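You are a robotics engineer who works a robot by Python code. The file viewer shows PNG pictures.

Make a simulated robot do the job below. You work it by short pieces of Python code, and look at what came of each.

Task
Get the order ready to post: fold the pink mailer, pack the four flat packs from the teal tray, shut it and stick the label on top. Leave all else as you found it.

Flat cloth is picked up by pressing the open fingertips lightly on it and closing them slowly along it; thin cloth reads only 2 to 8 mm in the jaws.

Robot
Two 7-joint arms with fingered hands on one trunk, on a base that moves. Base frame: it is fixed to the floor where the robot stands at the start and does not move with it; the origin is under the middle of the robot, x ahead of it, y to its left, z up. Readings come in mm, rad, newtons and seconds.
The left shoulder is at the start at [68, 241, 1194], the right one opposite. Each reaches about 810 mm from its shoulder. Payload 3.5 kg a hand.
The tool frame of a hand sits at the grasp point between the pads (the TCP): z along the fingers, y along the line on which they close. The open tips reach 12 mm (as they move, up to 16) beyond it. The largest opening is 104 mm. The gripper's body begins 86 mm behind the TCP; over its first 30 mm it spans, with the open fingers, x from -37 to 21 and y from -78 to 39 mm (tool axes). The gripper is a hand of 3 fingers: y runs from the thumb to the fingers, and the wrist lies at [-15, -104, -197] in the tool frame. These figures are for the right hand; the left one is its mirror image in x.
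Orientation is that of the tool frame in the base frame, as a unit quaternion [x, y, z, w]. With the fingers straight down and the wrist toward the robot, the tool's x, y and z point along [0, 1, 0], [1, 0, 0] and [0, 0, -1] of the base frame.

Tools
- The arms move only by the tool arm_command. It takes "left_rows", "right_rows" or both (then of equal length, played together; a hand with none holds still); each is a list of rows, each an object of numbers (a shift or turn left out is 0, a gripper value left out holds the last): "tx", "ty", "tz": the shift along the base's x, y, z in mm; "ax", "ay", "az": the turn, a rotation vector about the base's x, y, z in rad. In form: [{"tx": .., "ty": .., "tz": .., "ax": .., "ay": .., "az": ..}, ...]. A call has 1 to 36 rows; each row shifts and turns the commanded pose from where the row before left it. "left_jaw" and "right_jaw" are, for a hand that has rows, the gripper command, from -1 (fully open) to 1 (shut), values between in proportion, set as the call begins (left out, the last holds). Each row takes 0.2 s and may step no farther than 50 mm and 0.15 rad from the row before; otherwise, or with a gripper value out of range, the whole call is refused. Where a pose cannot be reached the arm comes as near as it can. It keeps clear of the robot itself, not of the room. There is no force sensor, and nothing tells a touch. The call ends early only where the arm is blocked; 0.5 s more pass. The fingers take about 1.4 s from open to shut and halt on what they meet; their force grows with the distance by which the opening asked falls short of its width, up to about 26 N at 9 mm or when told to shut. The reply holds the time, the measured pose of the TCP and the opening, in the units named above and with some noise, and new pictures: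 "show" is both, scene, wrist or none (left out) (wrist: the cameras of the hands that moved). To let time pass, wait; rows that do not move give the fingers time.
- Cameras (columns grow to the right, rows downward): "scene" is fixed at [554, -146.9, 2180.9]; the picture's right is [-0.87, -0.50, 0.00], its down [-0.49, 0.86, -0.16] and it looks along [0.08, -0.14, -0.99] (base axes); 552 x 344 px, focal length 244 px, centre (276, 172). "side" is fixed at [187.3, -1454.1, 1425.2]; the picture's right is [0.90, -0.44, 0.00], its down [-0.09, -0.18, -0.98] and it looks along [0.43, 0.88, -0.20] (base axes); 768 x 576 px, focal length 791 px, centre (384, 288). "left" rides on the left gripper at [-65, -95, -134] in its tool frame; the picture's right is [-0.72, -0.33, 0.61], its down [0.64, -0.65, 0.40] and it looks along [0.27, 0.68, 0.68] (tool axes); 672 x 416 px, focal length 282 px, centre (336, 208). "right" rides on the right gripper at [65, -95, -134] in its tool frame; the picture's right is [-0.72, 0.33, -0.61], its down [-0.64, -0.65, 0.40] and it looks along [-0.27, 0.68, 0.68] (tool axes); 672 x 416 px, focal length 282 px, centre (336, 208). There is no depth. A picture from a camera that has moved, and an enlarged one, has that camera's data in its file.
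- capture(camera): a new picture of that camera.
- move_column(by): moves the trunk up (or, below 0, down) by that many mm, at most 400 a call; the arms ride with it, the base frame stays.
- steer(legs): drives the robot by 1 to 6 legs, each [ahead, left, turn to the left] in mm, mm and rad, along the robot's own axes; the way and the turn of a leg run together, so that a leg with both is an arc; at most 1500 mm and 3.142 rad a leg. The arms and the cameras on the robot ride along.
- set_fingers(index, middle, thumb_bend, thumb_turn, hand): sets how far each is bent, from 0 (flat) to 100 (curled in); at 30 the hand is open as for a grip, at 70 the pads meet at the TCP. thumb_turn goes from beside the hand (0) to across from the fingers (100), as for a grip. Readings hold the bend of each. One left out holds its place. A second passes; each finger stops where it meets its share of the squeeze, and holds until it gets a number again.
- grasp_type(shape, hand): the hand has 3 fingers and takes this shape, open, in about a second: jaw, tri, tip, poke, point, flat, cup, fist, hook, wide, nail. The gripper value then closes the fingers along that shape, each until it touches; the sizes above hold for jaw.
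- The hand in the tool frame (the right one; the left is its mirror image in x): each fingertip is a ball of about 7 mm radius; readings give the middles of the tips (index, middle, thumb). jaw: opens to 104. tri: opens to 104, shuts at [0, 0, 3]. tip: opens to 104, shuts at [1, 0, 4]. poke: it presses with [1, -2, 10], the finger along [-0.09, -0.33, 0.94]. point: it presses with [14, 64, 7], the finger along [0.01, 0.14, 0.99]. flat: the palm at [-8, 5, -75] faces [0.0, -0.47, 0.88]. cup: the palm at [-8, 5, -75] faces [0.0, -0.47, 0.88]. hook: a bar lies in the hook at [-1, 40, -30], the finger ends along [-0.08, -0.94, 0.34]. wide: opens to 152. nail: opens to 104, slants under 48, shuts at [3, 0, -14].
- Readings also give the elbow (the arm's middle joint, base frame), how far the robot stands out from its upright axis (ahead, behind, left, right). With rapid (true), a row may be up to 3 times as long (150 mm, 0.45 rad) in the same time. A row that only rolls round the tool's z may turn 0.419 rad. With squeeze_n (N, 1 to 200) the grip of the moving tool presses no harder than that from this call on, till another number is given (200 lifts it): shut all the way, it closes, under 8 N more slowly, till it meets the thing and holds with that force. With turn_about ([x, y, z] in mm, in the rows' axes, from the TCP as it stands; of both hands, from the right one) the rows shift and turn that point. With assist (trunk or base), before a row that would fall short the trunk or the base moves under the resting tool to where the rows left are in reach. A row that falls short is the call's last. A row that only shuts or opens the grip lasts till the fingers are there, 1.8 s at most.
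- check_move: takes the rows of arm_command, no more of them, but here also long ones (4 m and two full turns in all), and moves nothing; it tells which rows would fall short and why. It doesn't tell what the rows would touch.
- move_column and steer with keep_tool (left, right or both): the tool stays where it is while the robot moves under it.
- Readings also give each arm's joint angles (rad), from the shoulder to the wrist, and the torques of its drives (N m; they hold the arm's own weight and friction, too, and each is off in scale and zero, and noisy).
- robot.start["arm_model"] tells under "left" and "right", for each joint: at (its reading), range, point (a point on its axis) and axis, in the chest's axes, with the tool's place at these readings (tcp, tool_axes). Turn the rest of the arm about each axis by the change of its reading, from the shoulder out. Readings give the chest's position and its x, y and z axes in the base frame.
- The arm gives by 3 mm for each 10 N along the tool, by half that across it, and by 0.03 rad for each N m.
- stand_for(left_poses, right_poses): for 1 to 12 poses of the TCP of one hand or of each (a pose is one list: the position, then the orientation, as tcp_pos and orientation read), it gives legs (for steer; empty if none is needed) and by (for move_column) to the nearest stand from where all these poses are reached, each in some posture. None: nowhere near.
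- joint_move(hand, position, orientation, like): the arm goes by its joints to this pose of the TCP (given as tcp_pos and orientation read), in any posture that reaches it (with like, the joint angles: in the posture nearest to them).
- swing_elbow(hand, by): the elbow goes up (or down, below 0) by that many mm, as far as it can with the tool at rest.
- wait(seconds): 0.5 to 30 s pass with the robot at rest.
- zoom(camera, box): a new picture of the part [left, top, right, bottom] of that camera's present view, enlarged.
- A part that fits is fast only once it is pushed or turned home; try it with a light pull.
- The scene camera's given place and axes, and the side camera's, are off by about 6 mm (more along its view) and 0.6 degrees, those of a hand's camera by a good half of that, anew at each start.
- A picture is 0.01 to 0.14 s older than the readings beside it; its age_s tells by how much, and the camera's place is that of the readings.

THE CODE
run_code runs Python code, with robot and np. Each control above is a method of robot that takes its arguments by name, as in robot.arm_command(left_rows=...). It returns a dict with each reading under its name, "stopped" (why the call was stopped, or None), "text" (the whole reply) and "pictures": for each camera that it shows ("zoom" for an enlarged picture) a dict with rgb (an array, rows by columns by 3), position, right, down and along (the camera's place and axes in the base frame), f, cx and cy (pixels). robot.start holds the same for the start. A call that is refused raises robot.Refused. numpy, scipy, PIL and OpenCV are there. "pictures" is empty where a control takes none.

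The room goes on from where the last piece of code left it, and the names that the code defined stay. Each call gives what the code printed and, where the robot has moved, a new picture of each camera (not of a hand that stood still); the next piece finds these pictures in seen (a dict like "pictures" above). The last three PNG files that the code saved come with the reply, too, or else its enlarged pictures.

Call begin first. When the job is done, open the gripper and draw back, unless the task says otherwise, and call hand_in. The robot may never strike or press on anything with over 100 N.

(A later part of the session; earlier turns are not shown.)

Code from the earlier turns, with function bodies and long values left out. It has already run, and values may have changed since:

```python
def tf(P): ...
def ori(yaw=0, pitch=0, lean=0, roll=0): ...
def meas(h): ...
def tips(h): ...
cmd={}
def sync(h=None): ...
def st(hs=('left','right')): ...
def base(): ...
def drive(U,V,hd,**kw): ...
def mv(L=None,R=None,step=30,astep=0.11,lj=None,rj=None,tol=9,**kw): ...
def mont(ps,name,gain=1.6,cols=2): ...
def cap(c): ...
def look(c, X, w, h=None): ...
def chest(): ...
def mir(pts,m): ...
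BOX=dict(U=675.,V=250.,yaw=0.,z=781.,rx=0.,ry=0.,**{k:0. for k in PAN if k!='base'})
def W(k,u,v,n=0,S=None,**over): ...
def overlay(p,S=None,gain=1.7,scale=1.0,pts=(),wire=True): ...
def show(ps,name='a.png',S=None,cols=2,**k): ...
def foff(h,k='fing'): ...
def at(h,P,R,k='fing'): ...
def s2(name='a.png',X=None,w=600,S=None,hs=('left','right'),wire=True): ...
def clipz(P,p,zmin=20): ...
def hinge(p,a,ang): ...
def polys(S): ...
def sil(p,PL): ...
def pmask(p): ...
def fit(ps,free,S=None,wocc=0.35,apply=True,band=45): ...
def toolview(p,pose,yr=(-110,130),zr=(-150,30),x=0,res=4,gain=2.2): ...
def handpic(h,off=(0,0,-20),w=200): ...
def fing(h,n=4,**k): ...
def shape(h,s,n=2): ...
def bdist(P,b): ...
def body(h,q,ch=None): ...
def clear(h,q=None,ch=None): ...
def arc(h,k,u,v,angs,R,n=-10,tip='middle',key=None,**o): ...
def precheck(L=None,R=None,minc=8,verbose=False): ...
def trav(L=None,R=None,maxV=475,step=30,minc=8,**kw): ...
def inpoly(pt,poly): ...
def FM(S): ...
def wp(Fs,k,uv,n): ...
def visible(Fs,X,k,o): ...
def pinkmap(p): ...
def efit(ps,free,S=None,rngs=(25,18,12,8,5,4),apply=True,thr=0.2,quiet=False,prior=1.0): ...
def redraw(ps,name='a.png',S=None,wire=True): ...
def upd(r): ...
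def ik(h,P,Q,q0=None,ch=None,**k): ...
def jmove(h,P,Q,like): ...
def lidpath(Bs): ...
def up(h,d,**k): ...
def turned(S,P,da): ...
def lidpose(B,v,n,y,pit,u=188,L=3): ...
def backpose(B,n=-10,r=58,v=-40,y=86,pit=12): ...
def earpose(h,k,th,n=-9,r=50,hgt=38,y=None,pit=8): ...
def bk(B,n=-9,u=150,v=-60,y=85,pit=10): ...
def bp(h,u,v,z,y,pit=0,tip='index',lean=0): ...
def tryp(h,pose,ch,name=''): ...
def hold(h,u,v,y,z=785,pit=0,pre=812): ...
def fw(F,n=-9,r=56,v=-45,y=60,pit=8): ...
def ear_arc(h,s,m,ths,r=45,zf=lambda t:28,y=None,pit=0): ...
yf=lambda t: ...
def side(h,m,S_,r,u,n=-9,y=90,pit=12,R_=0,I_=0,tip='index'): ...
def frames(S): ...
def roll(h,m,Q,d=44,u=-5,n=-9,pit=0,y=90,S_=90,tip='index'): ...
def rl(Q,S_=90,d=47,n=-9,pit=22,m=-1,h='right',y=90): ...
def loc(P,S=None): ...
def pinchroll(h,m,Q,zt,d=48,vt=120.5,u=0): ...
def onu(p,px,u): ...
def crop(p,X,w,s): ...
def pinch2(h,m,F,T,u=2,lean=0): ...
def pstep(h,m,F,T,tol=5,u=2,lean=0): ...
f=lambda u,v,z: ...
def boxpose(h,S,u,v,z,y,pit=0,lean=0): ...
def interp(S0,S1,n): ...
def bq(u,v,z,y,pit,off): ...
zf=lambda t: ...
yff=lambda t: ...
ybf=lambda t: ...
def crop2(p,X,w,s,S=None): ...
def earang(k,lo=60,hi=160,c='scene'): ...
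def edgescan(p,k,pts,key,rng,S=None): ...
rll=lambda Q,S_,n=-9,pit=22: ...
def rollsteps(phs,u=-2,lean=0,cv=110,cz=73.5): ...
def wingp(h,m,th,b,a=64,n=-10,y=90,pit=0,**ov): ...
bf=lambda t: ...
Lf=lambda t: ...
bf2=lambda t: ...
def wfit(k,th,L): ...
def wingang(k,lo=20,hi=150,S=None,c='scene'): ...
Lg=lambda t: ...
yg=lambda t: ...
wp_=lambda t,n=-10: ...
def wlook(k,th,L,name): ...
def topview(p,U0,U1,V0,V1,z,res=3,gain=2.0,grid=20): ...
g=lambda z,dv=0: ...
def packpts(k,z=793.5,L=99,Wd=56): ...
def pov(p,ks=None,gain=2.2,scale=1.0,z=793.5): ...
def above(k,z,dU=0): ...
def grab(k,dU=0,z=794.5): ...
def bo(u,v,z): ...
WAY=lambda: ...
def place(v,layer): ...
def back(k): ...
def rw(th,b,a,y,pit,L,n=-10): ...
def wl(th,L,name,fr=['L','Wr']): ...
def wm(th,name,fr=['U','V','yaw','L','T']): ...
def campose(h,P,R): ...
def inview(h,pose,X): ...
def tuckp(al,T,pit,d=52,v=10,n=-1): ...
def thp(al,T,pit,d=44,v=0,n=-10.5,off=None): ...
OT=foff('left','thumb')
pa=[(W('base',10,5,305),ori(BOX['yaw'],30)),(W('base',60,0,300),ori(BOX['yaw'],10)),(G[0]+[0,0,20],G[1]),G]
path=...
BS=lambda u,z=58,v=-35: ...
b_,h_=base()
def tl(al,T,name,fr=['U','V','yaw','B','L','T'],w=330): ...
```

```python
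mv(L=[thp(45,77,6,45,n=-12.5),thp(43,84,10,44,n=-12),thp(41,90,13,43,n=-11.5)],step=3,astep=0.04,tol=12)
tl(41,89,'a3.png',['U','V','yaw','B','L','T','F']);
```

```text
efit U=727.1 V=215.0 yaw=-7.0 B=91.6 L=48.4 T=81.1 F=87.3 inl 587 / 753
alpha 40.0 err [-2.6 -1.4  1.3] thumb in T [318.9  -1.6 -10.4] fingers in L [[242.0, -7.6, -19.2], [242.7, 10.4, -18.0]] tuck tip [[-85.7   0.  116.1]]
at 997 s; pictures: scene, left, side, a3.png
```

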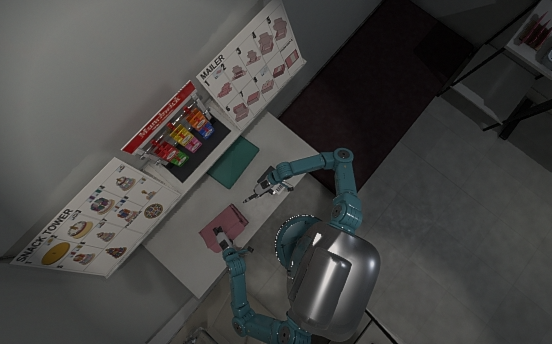

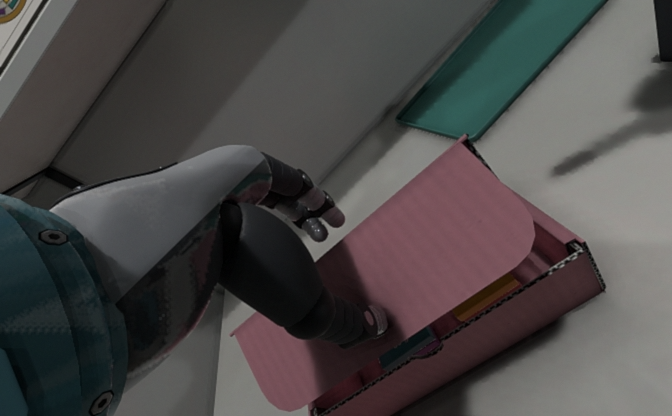

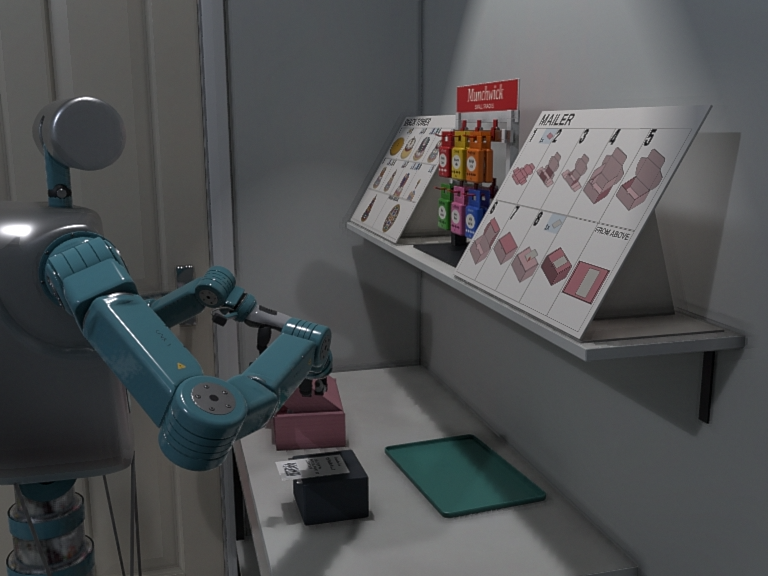

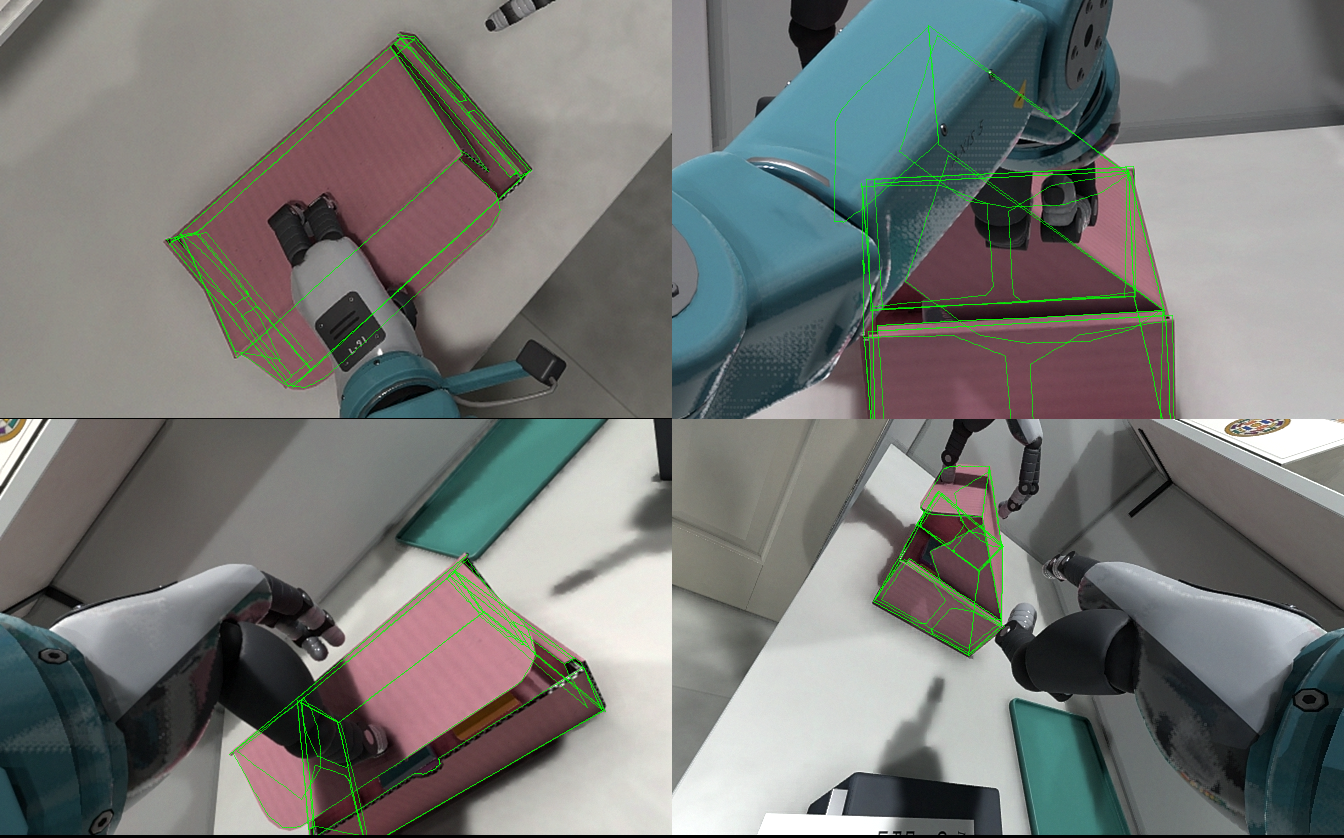

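```python
def tgo(steps,n=-10):
    lag=cmd['left'][0]+cmd['left'][1]@OT-tips('left')[2];print('lag',lag.round(1))
    ps=[]
    for al,T,pit,d in steps:
        P,R=thp(al,T,pit,d,v=0,n=n);ps.append((P+lag*[1,0.5,1],R))
    mv(L=ps,step=2.5,astep=0.04,tol=12)
tgo([(38.5,88,14,44),(36,94,16,43)])
tl(36,93,'a3.png',['U','V','yaw','B','L','T','F']);
```

```text
lag [ 5.7  1.1 -1.4]
efit U=740.4 V=212.6 yaw=-8.0 B=91.0 L=55.7 T=79.9 F=87.9 inl 549 / 744
alpha 33.3 err [-2.2 -1.2  1.2] thumb in T [319.5  -0.8 -10.8] fingers in L [[241.1, -5.7, -14.0], [242.1, 12.3, -12.7]] tuck tip [[-90.1   0.   98.9]]
at 999 s; pictures: scene, left, side, a3.png
```

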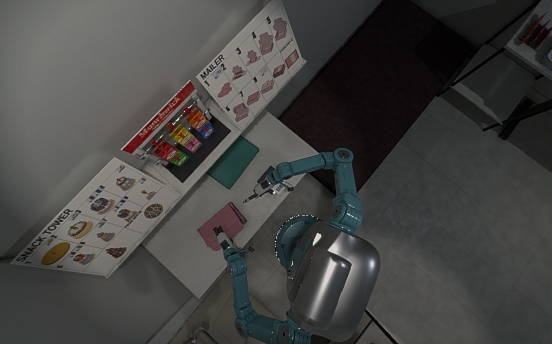

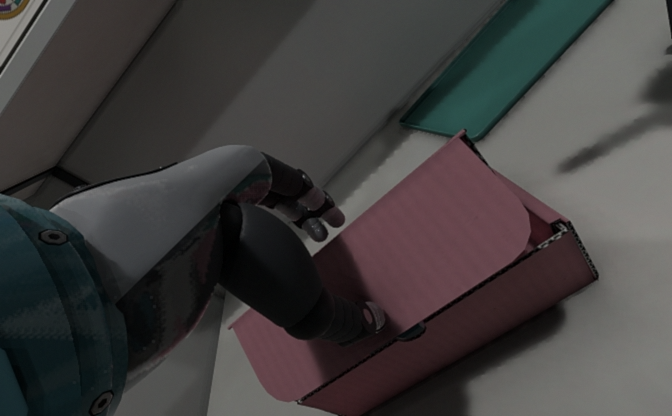

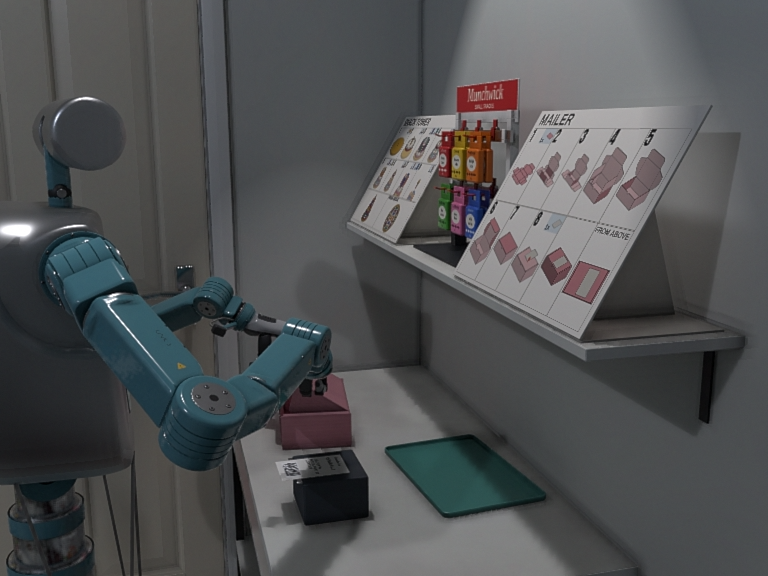

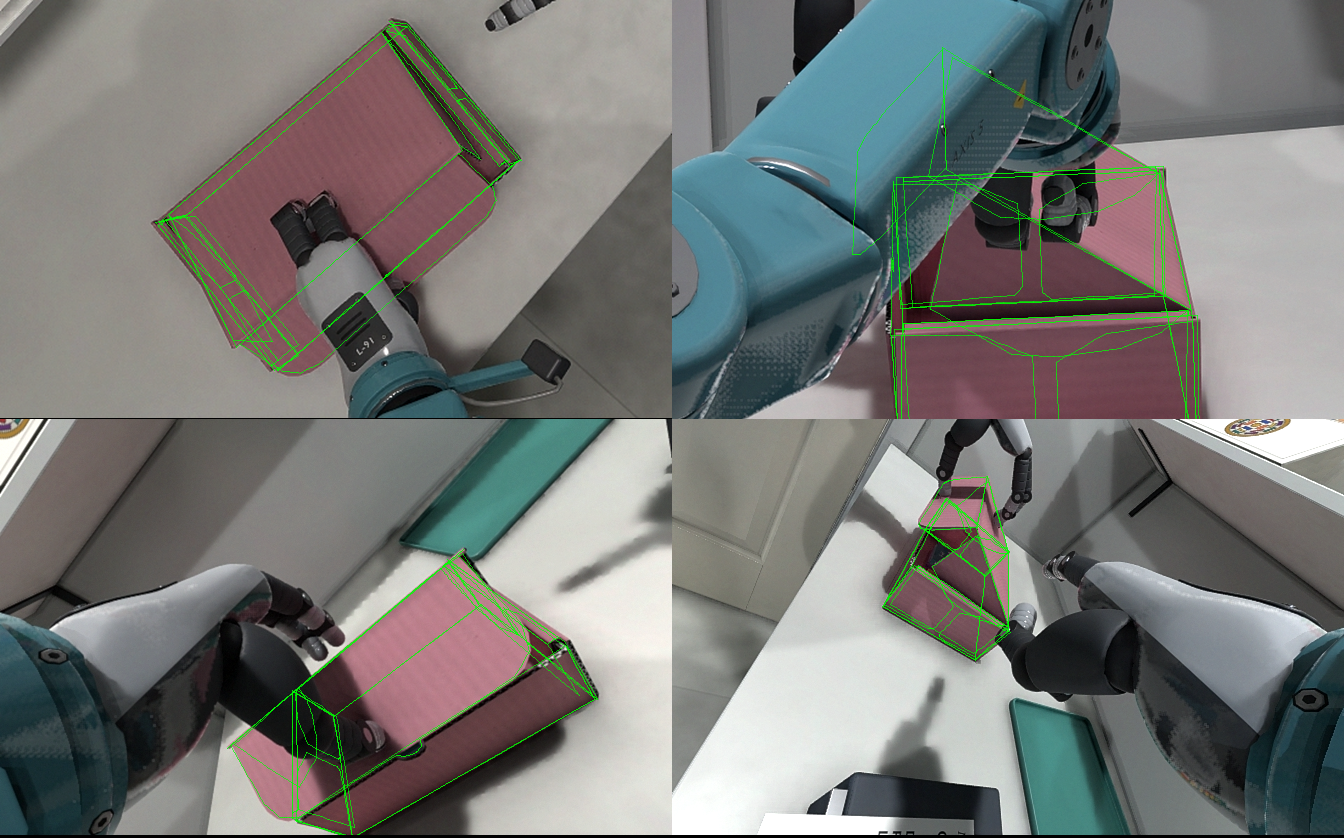

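```python
BS=lambda u,z=48,v=-35,y=87:(W('base',u,v,z),ori(BOX['yaw']+y,0))
pr=[BS(60,135,-230,80),BS(115,110,-170,85),BS(108,70,-40),BS(98,48)]
precheck(R=pr+[BS(80)],verbose=True)
shape('right','jaw');mv(R=[(None,)]*2,rj=-1)
mv(R=pr,step=22)
print(loc(tips('right')).round(1));st(['right'])
X=W('base',70,-35,50);mont([crop2(look('scene',X,250),X,260,500,BOX),overlay(cap('right'),gain=1.8)],'a3.png')
```

```text
right min clear (55, 'shelf', 'fore') margin 20 end elbow [ 600. -120. 1064.] [ 65.   2. -52.  42.  66. -57. -42.]
[[ 94.9  23.5  46.4]
 [110.8  23.4  45. ]
 [ 94.1 -94.9  47.2]]
right tcp [831.9 164.4 829.7] err [-0.7  0.1  0.7] rot err 0.1 open 98.9 elbow [ 603.3 -100.7 1083.3] q [ 68.  -2. -48.  30.  68. -56. -50.]
   tips [[837.7, 222.7, 827.4], [853.3, 220.4, 826.0], [820.4, 105.5, 828.2]] bend [30.0, 30.0, 33.0, 97.0]
at 1005 s; pictures: scene, right, side, a3.png
```

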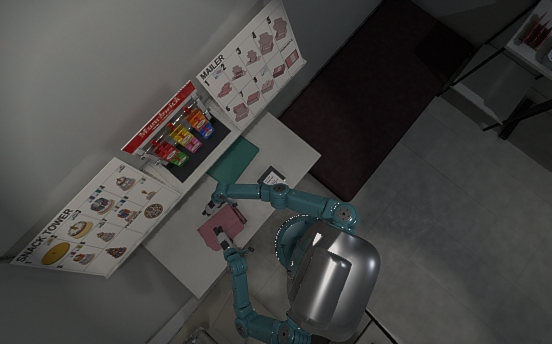

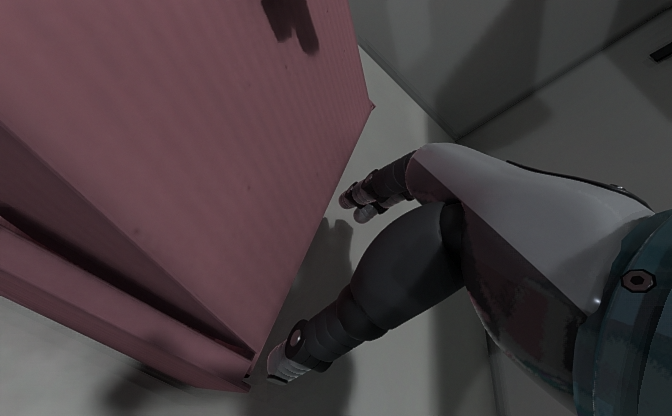

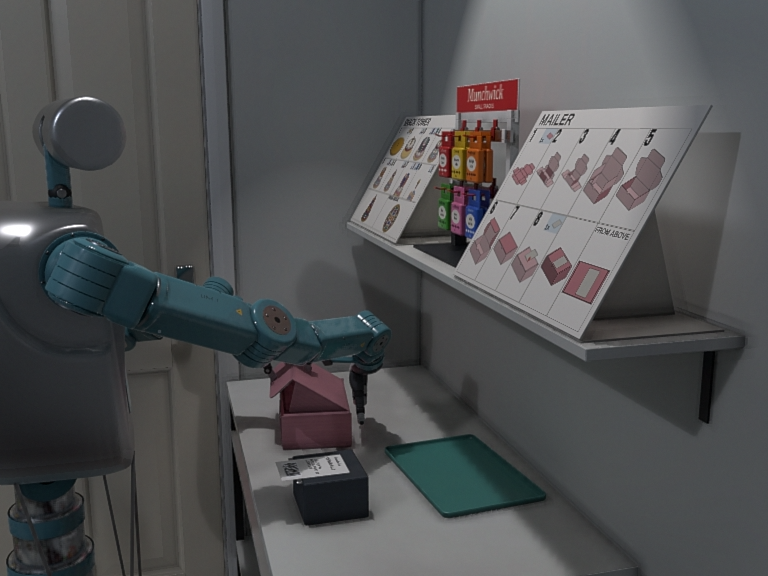

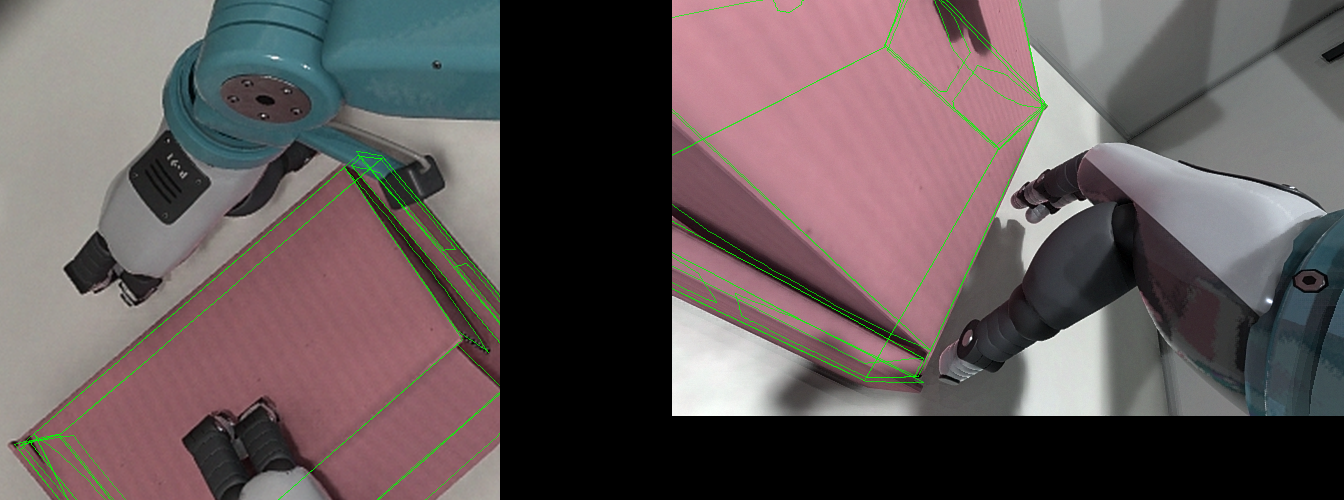

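```python
mv(R=BS(85,48),step=4);print(loc(tips('right')).round(1))
def tl(al,T,name,fr=['U','V','yaw','B','L','T','F'],w=260):
    BOX.update(L=180-BOX['B']-al,T=T)
    ps=[look('scene',W('base',0,0,100),360),look('side',W('base',-10,-60,90),w),cap('left'),cap('right')]
    efit(ps,fr,thr=0.25);Fm=frames(BOX);t=tips('left')
    print('alpha %.1f'%(180-BOX['B']-BOX['L']),'err',(meas('left')[0]-cmd['left'][0]).round(1),'thumb in T',(np.linalg.inv(Fm['T'])@np.r_[t[2],1])[:3].round(1),'fingers in L',[(np.linalg.inv(Fm['L'])@np.r_[a,1])[:3].round(1).tolist() for a in t[:2]],'tuck tip',loc(W('T',338.7,0,-2)).round(1),'wall top',loc(W('F',-139.7,50,0)).round(1),'stop',loc(tips('right'))[:,0].round(1))
    ims=[overlay(p,gain=1.8,scale=672/p['rgb'].shape[1]) for p in ps];ims[1]=ims[1].crop((0,42,672,461));mont(ims,name);return ps
tgo([(34,86,17,45),(34.5,92,18,44)],n=-10.5)
tl(34,90,'a3.png');
```

```text
[[ 82.2  22.4  46.5]
 [ 98.   22.3  45.1]
 [ 81.4 -96.   47.5]]
lag [ 2.7  0.9 -1.4]
efit U=742.7 V=212.6 yaw=-8.1 B=91.8 L=55.0 T=86.3 F=87.6 inl 378 / 529
alpha 33.2 err [-2.  -0.4  1.4] thumb in T [317.4  -0.6  -9.8] fingers in L [[235.8, -5.9, -17.1], [236.6, 12.1, -15.8]] tuck tip [[-85.8  -0.   93.8]] wall top [[-72.   50.   70.6]] stop [79.8 95.6 79.2]
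at 1008 s; pictures: scene, right, left, side, a3.png
```

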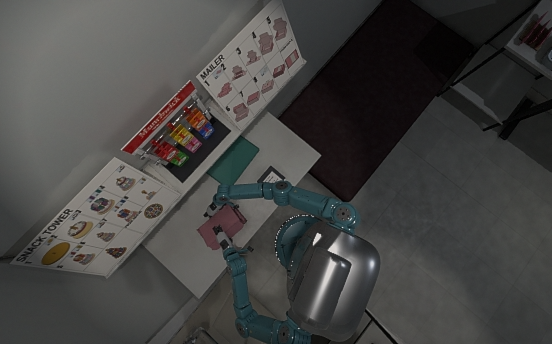

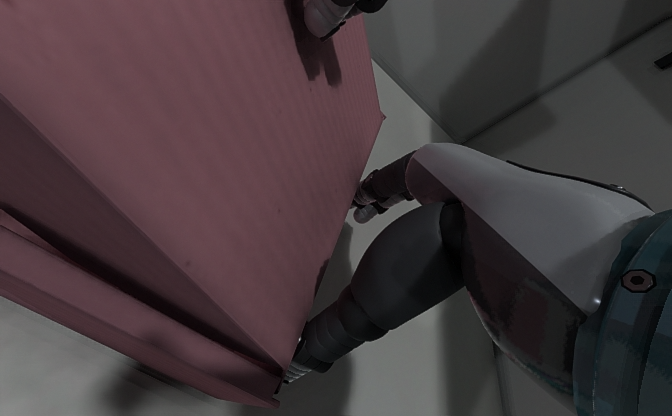

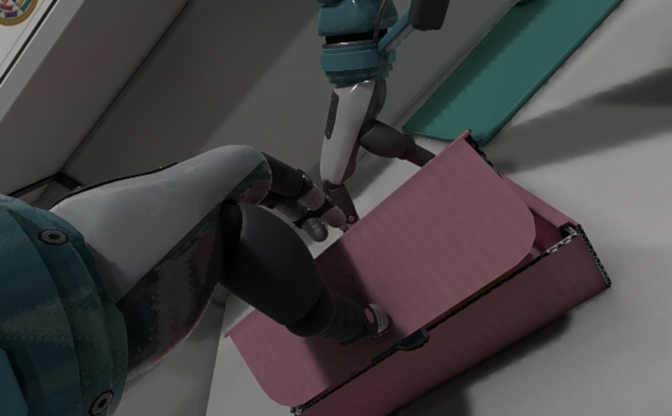

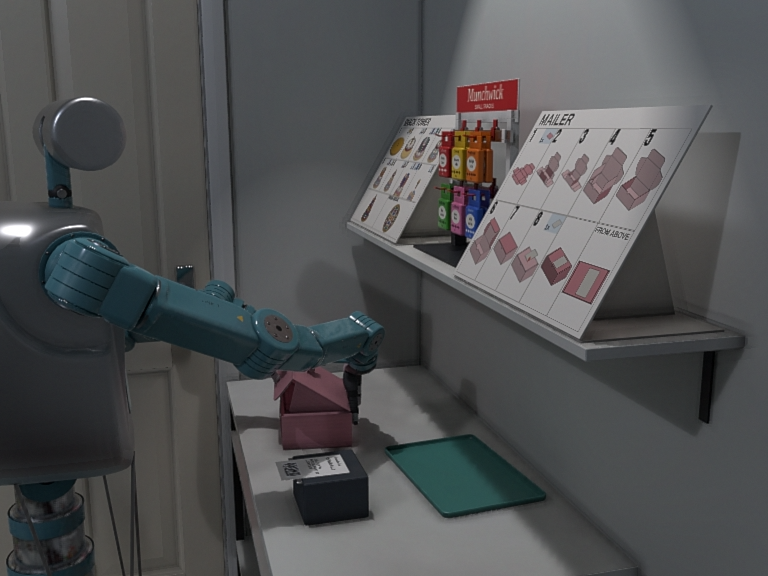

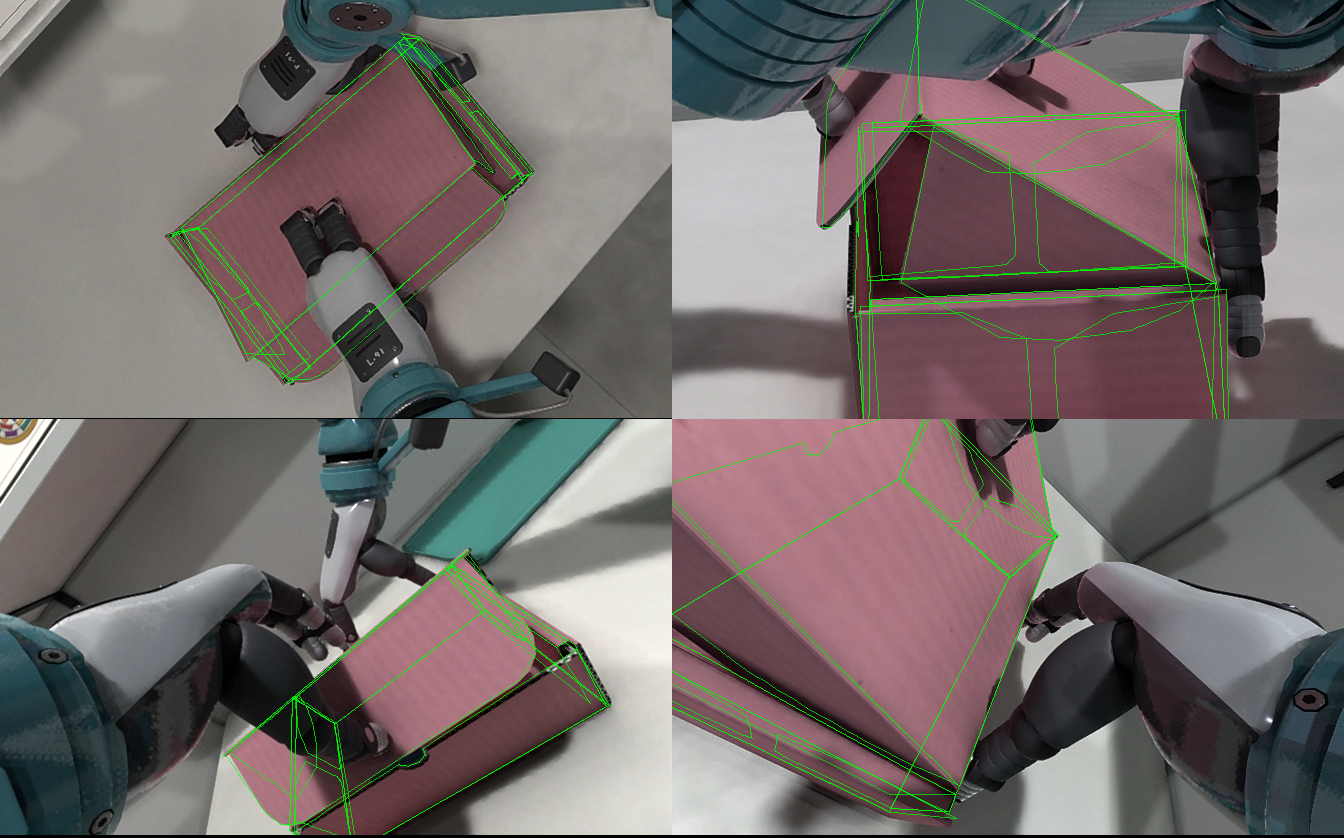

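```python
tgo([(33.5,93,19,43),(33,100,21,42)],n=-9.8)
ps=tl(33,99,'a3.png');
def prof(name):
    p=look('side',W('base',-65,-60,85),100);q=look('scene',W('base',-70,-70,80),100)
    mont([overlay(p,gain=2.2,wire=False),overlay(q,gain=2.2,wire=False,scale=1.4)],name)
prof('b3.png')
```

```text
lag [ 4.5  0.4 -1.5]
efit U=743.0 V=212.5 yaw=-8.5 B=91.7 L=54.8 T=98.9 F=86.3 inl 435 / 582
alpha 33.5 err [-1.7 -1.   1.7] thumb in T [317.3  -0.8  -8.2] fingers in L [[228.8, -6.2, -18.6], [229.6, 11.7, -17.3]] tuck tip [[-73.6  -0.   86.9]] wall top [[-73.6  50.   70.6]] stop [79.6 95.4 78.5]
at 1012 s; pictures: scene, right, left, side, a3.png, b3.png
```

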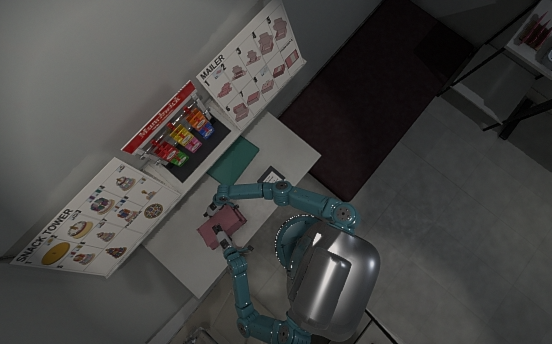

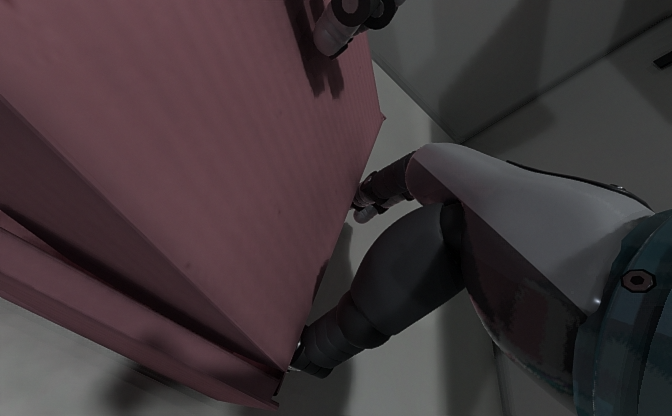

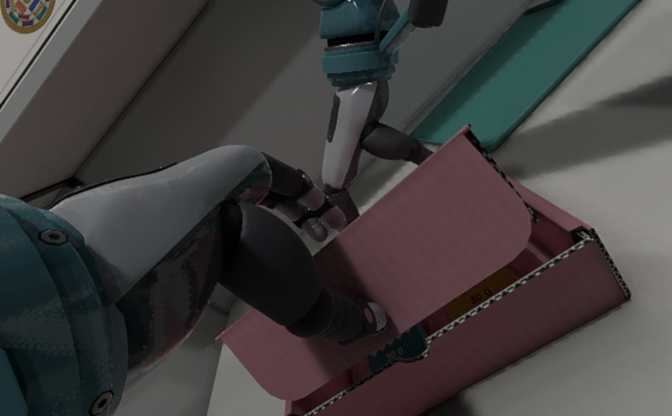

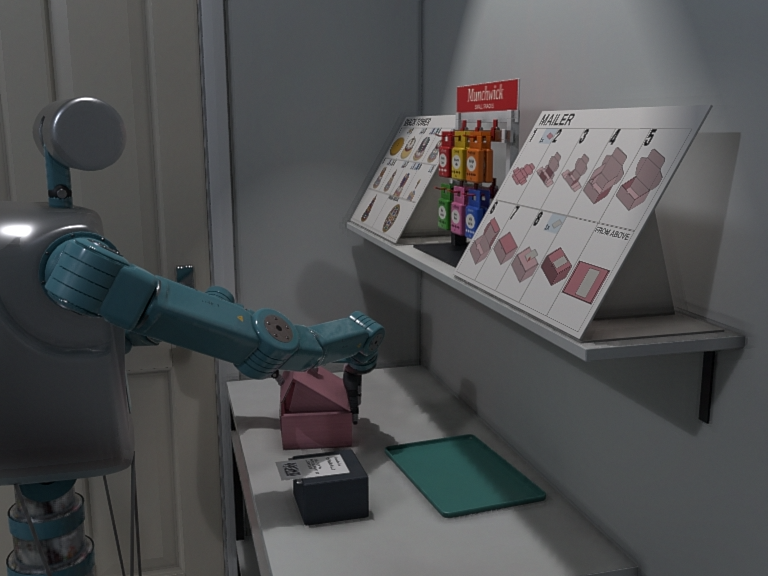

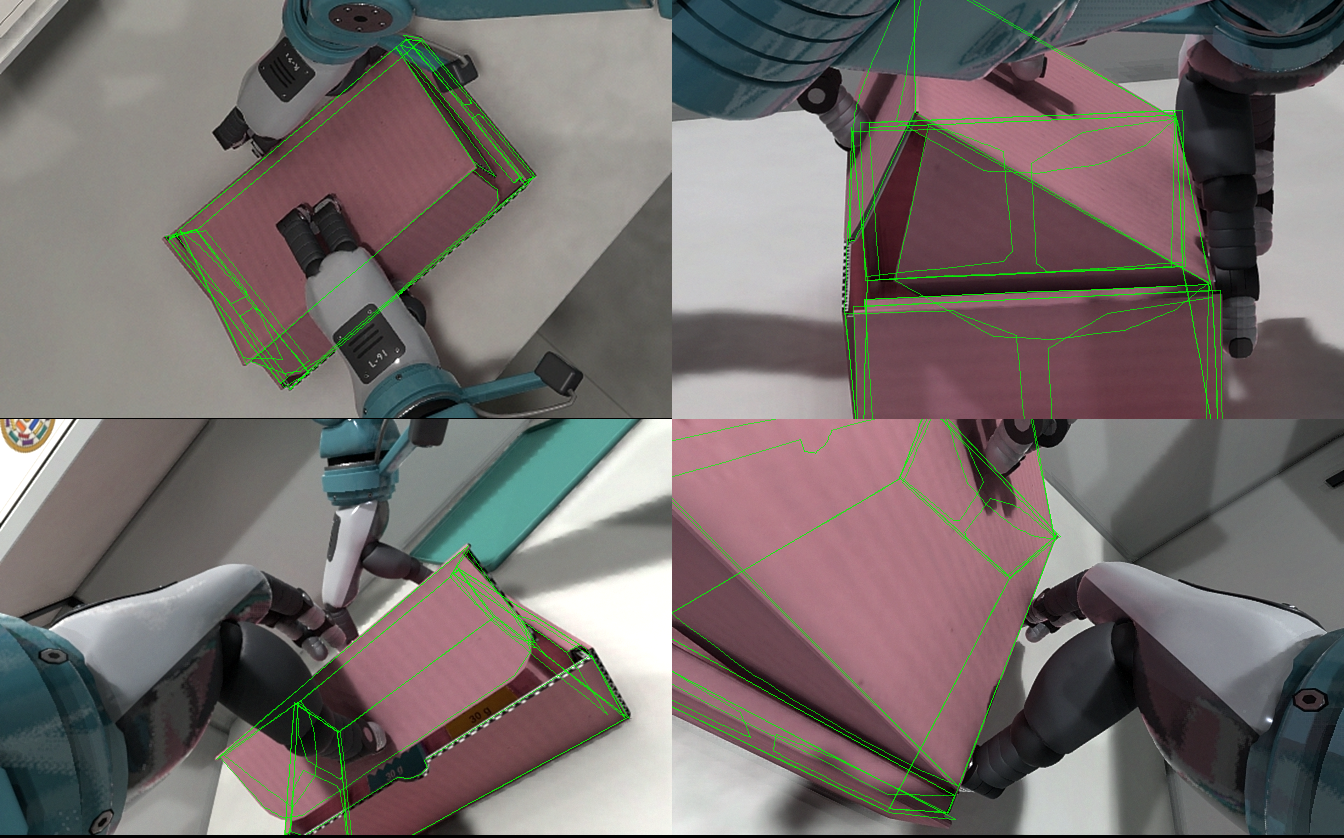

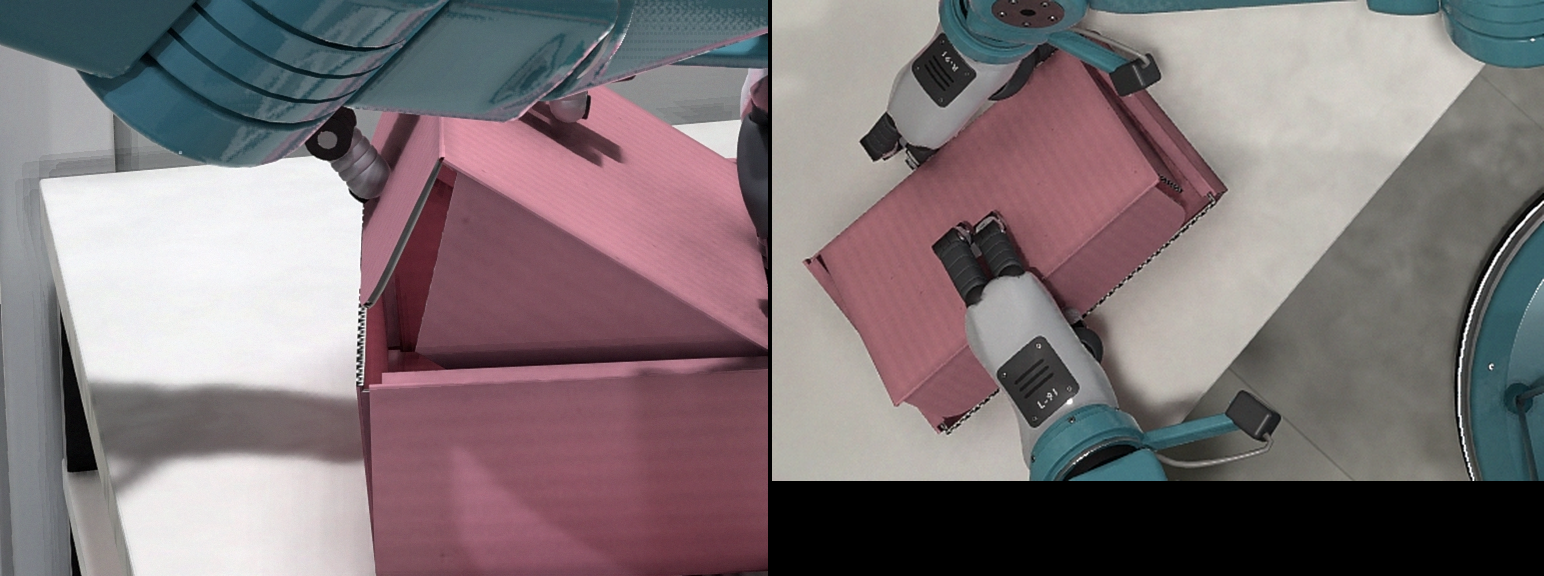

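```python
tgo([(32,101.5,21.5,43),(29.5,102,22.5,43)],n=-8.3)
ps=tl(29.5,102,'a3.png');
def prof(name):
    p=look('side',W('base',-65,-60,85),100);q=look('scene',W('base',-70,-70,80),100)
    mont([crop2(p,W('base',-70,-70,80),110,600),crop2(q,W('base',-70,-50,75),160,600)],name)
prof('b3.png')
```

```text
lag [ 3.6  0.7 -1.4]
efit U=743.2 V=212.2 yaw=-8.8 B=92.0 L=57.8 T=101.4 F=86.0 inl 402 / 553
alpha 30.2 err [-1.8 -1.4  1.7] thumb in T [318.1  -1.2  -6.4] fingers in L [[223.9, -6.2, -15.7], [224.7, 11.7, -14.4]] tuck tip [[-72.    0.   77.8]] wall top [[-73.9  50.   70.5]] stop [78.5 95.3 80.9]
at 1016 s; pictures: scene, right, left, side, a3.png, b3.png
```

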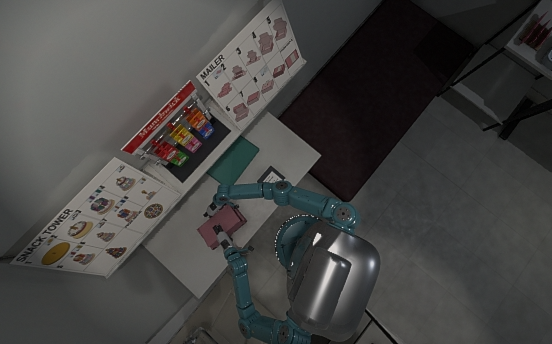

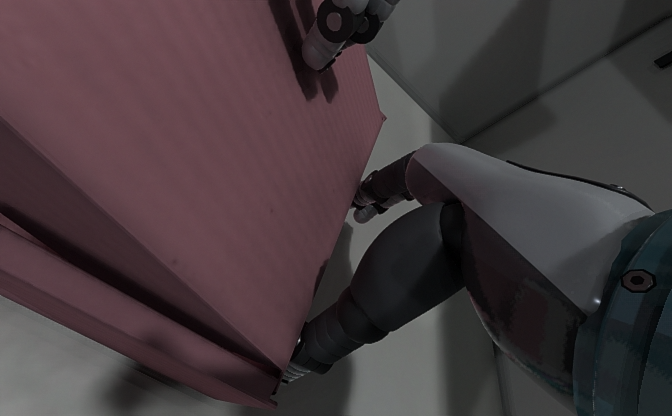

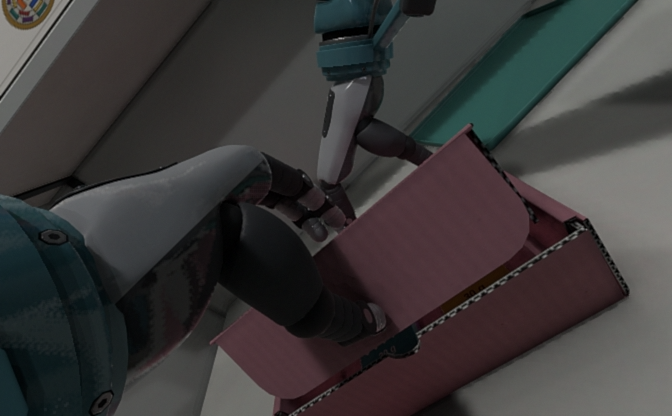

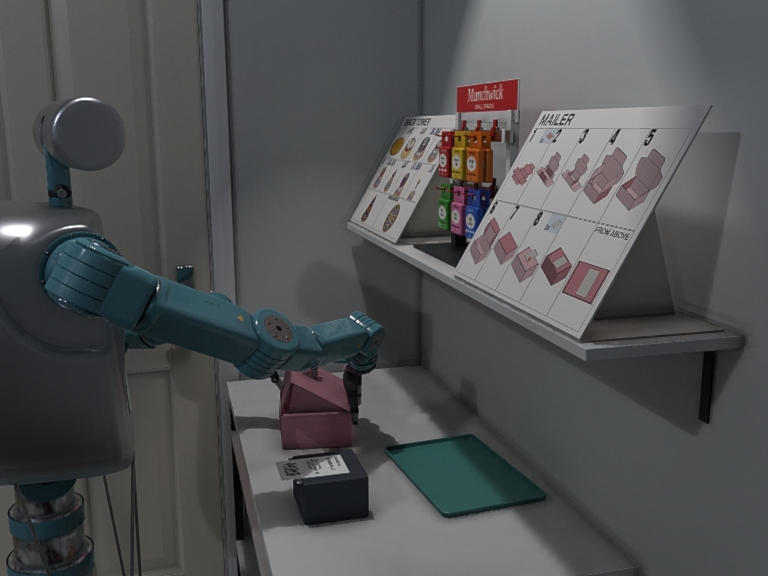

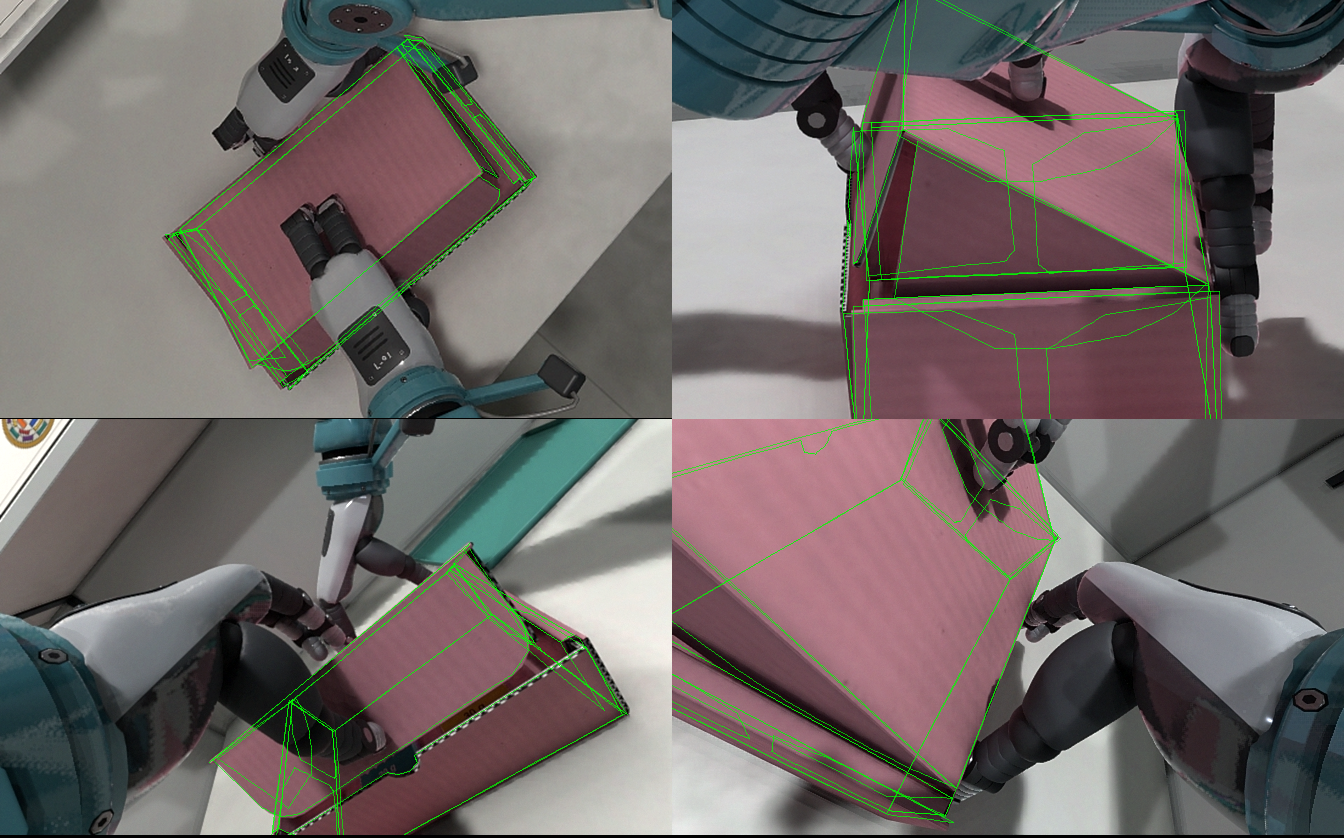

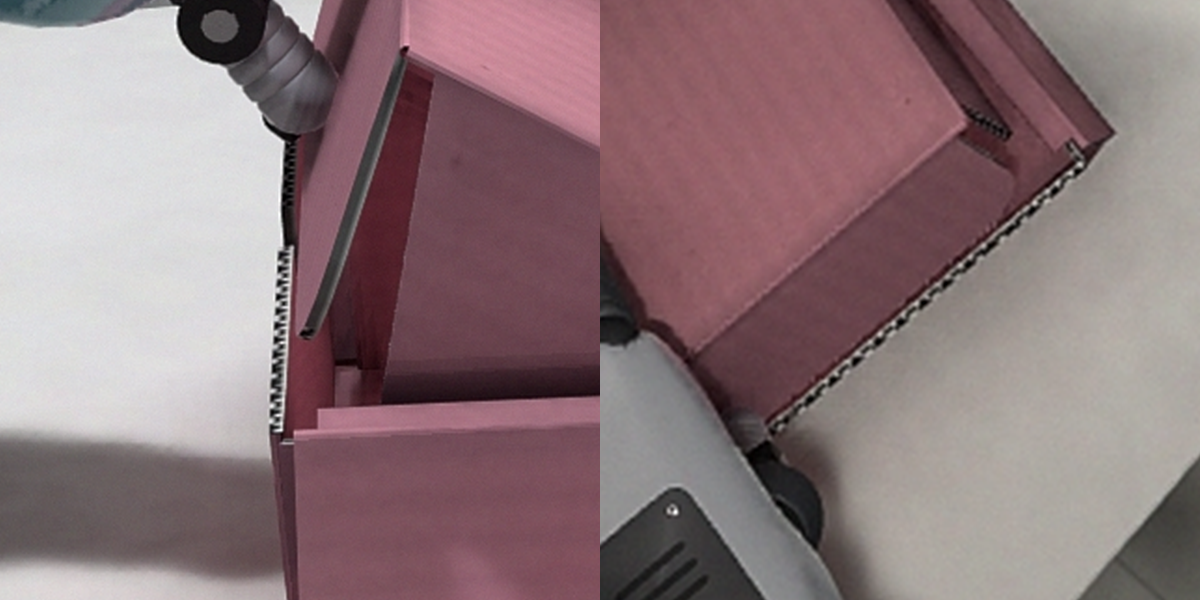

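```python
tgo([(27,101.4,24,44),(23.7,100.5,26,44)],n=-6.4)
ps=tl(23.7,100.5,'a3.png');prof('b3.png')
```

```text
lag [ 2.5  1.6 -1.6]
efit U=743.7 V=212.9 yaw=-8.6 B=92.3 L=63.0 T=101.8 F=86.5 inl 366 / 515
alpha 24.7 err [-0.9 -0.2  2.4] thumb in T [319.5   0.3  -6.3] fingers in L [[221.5, -6.0, -12.8], [222.2, 12.0, -11.7]] tuck tip [[-72.    0.   64.3]] wall top [[-73.3  50.   70.6]] stop [78.3 95.1 80.3]
at 1017 s; pictures: scene, left, side, a3.png, b3.png
```

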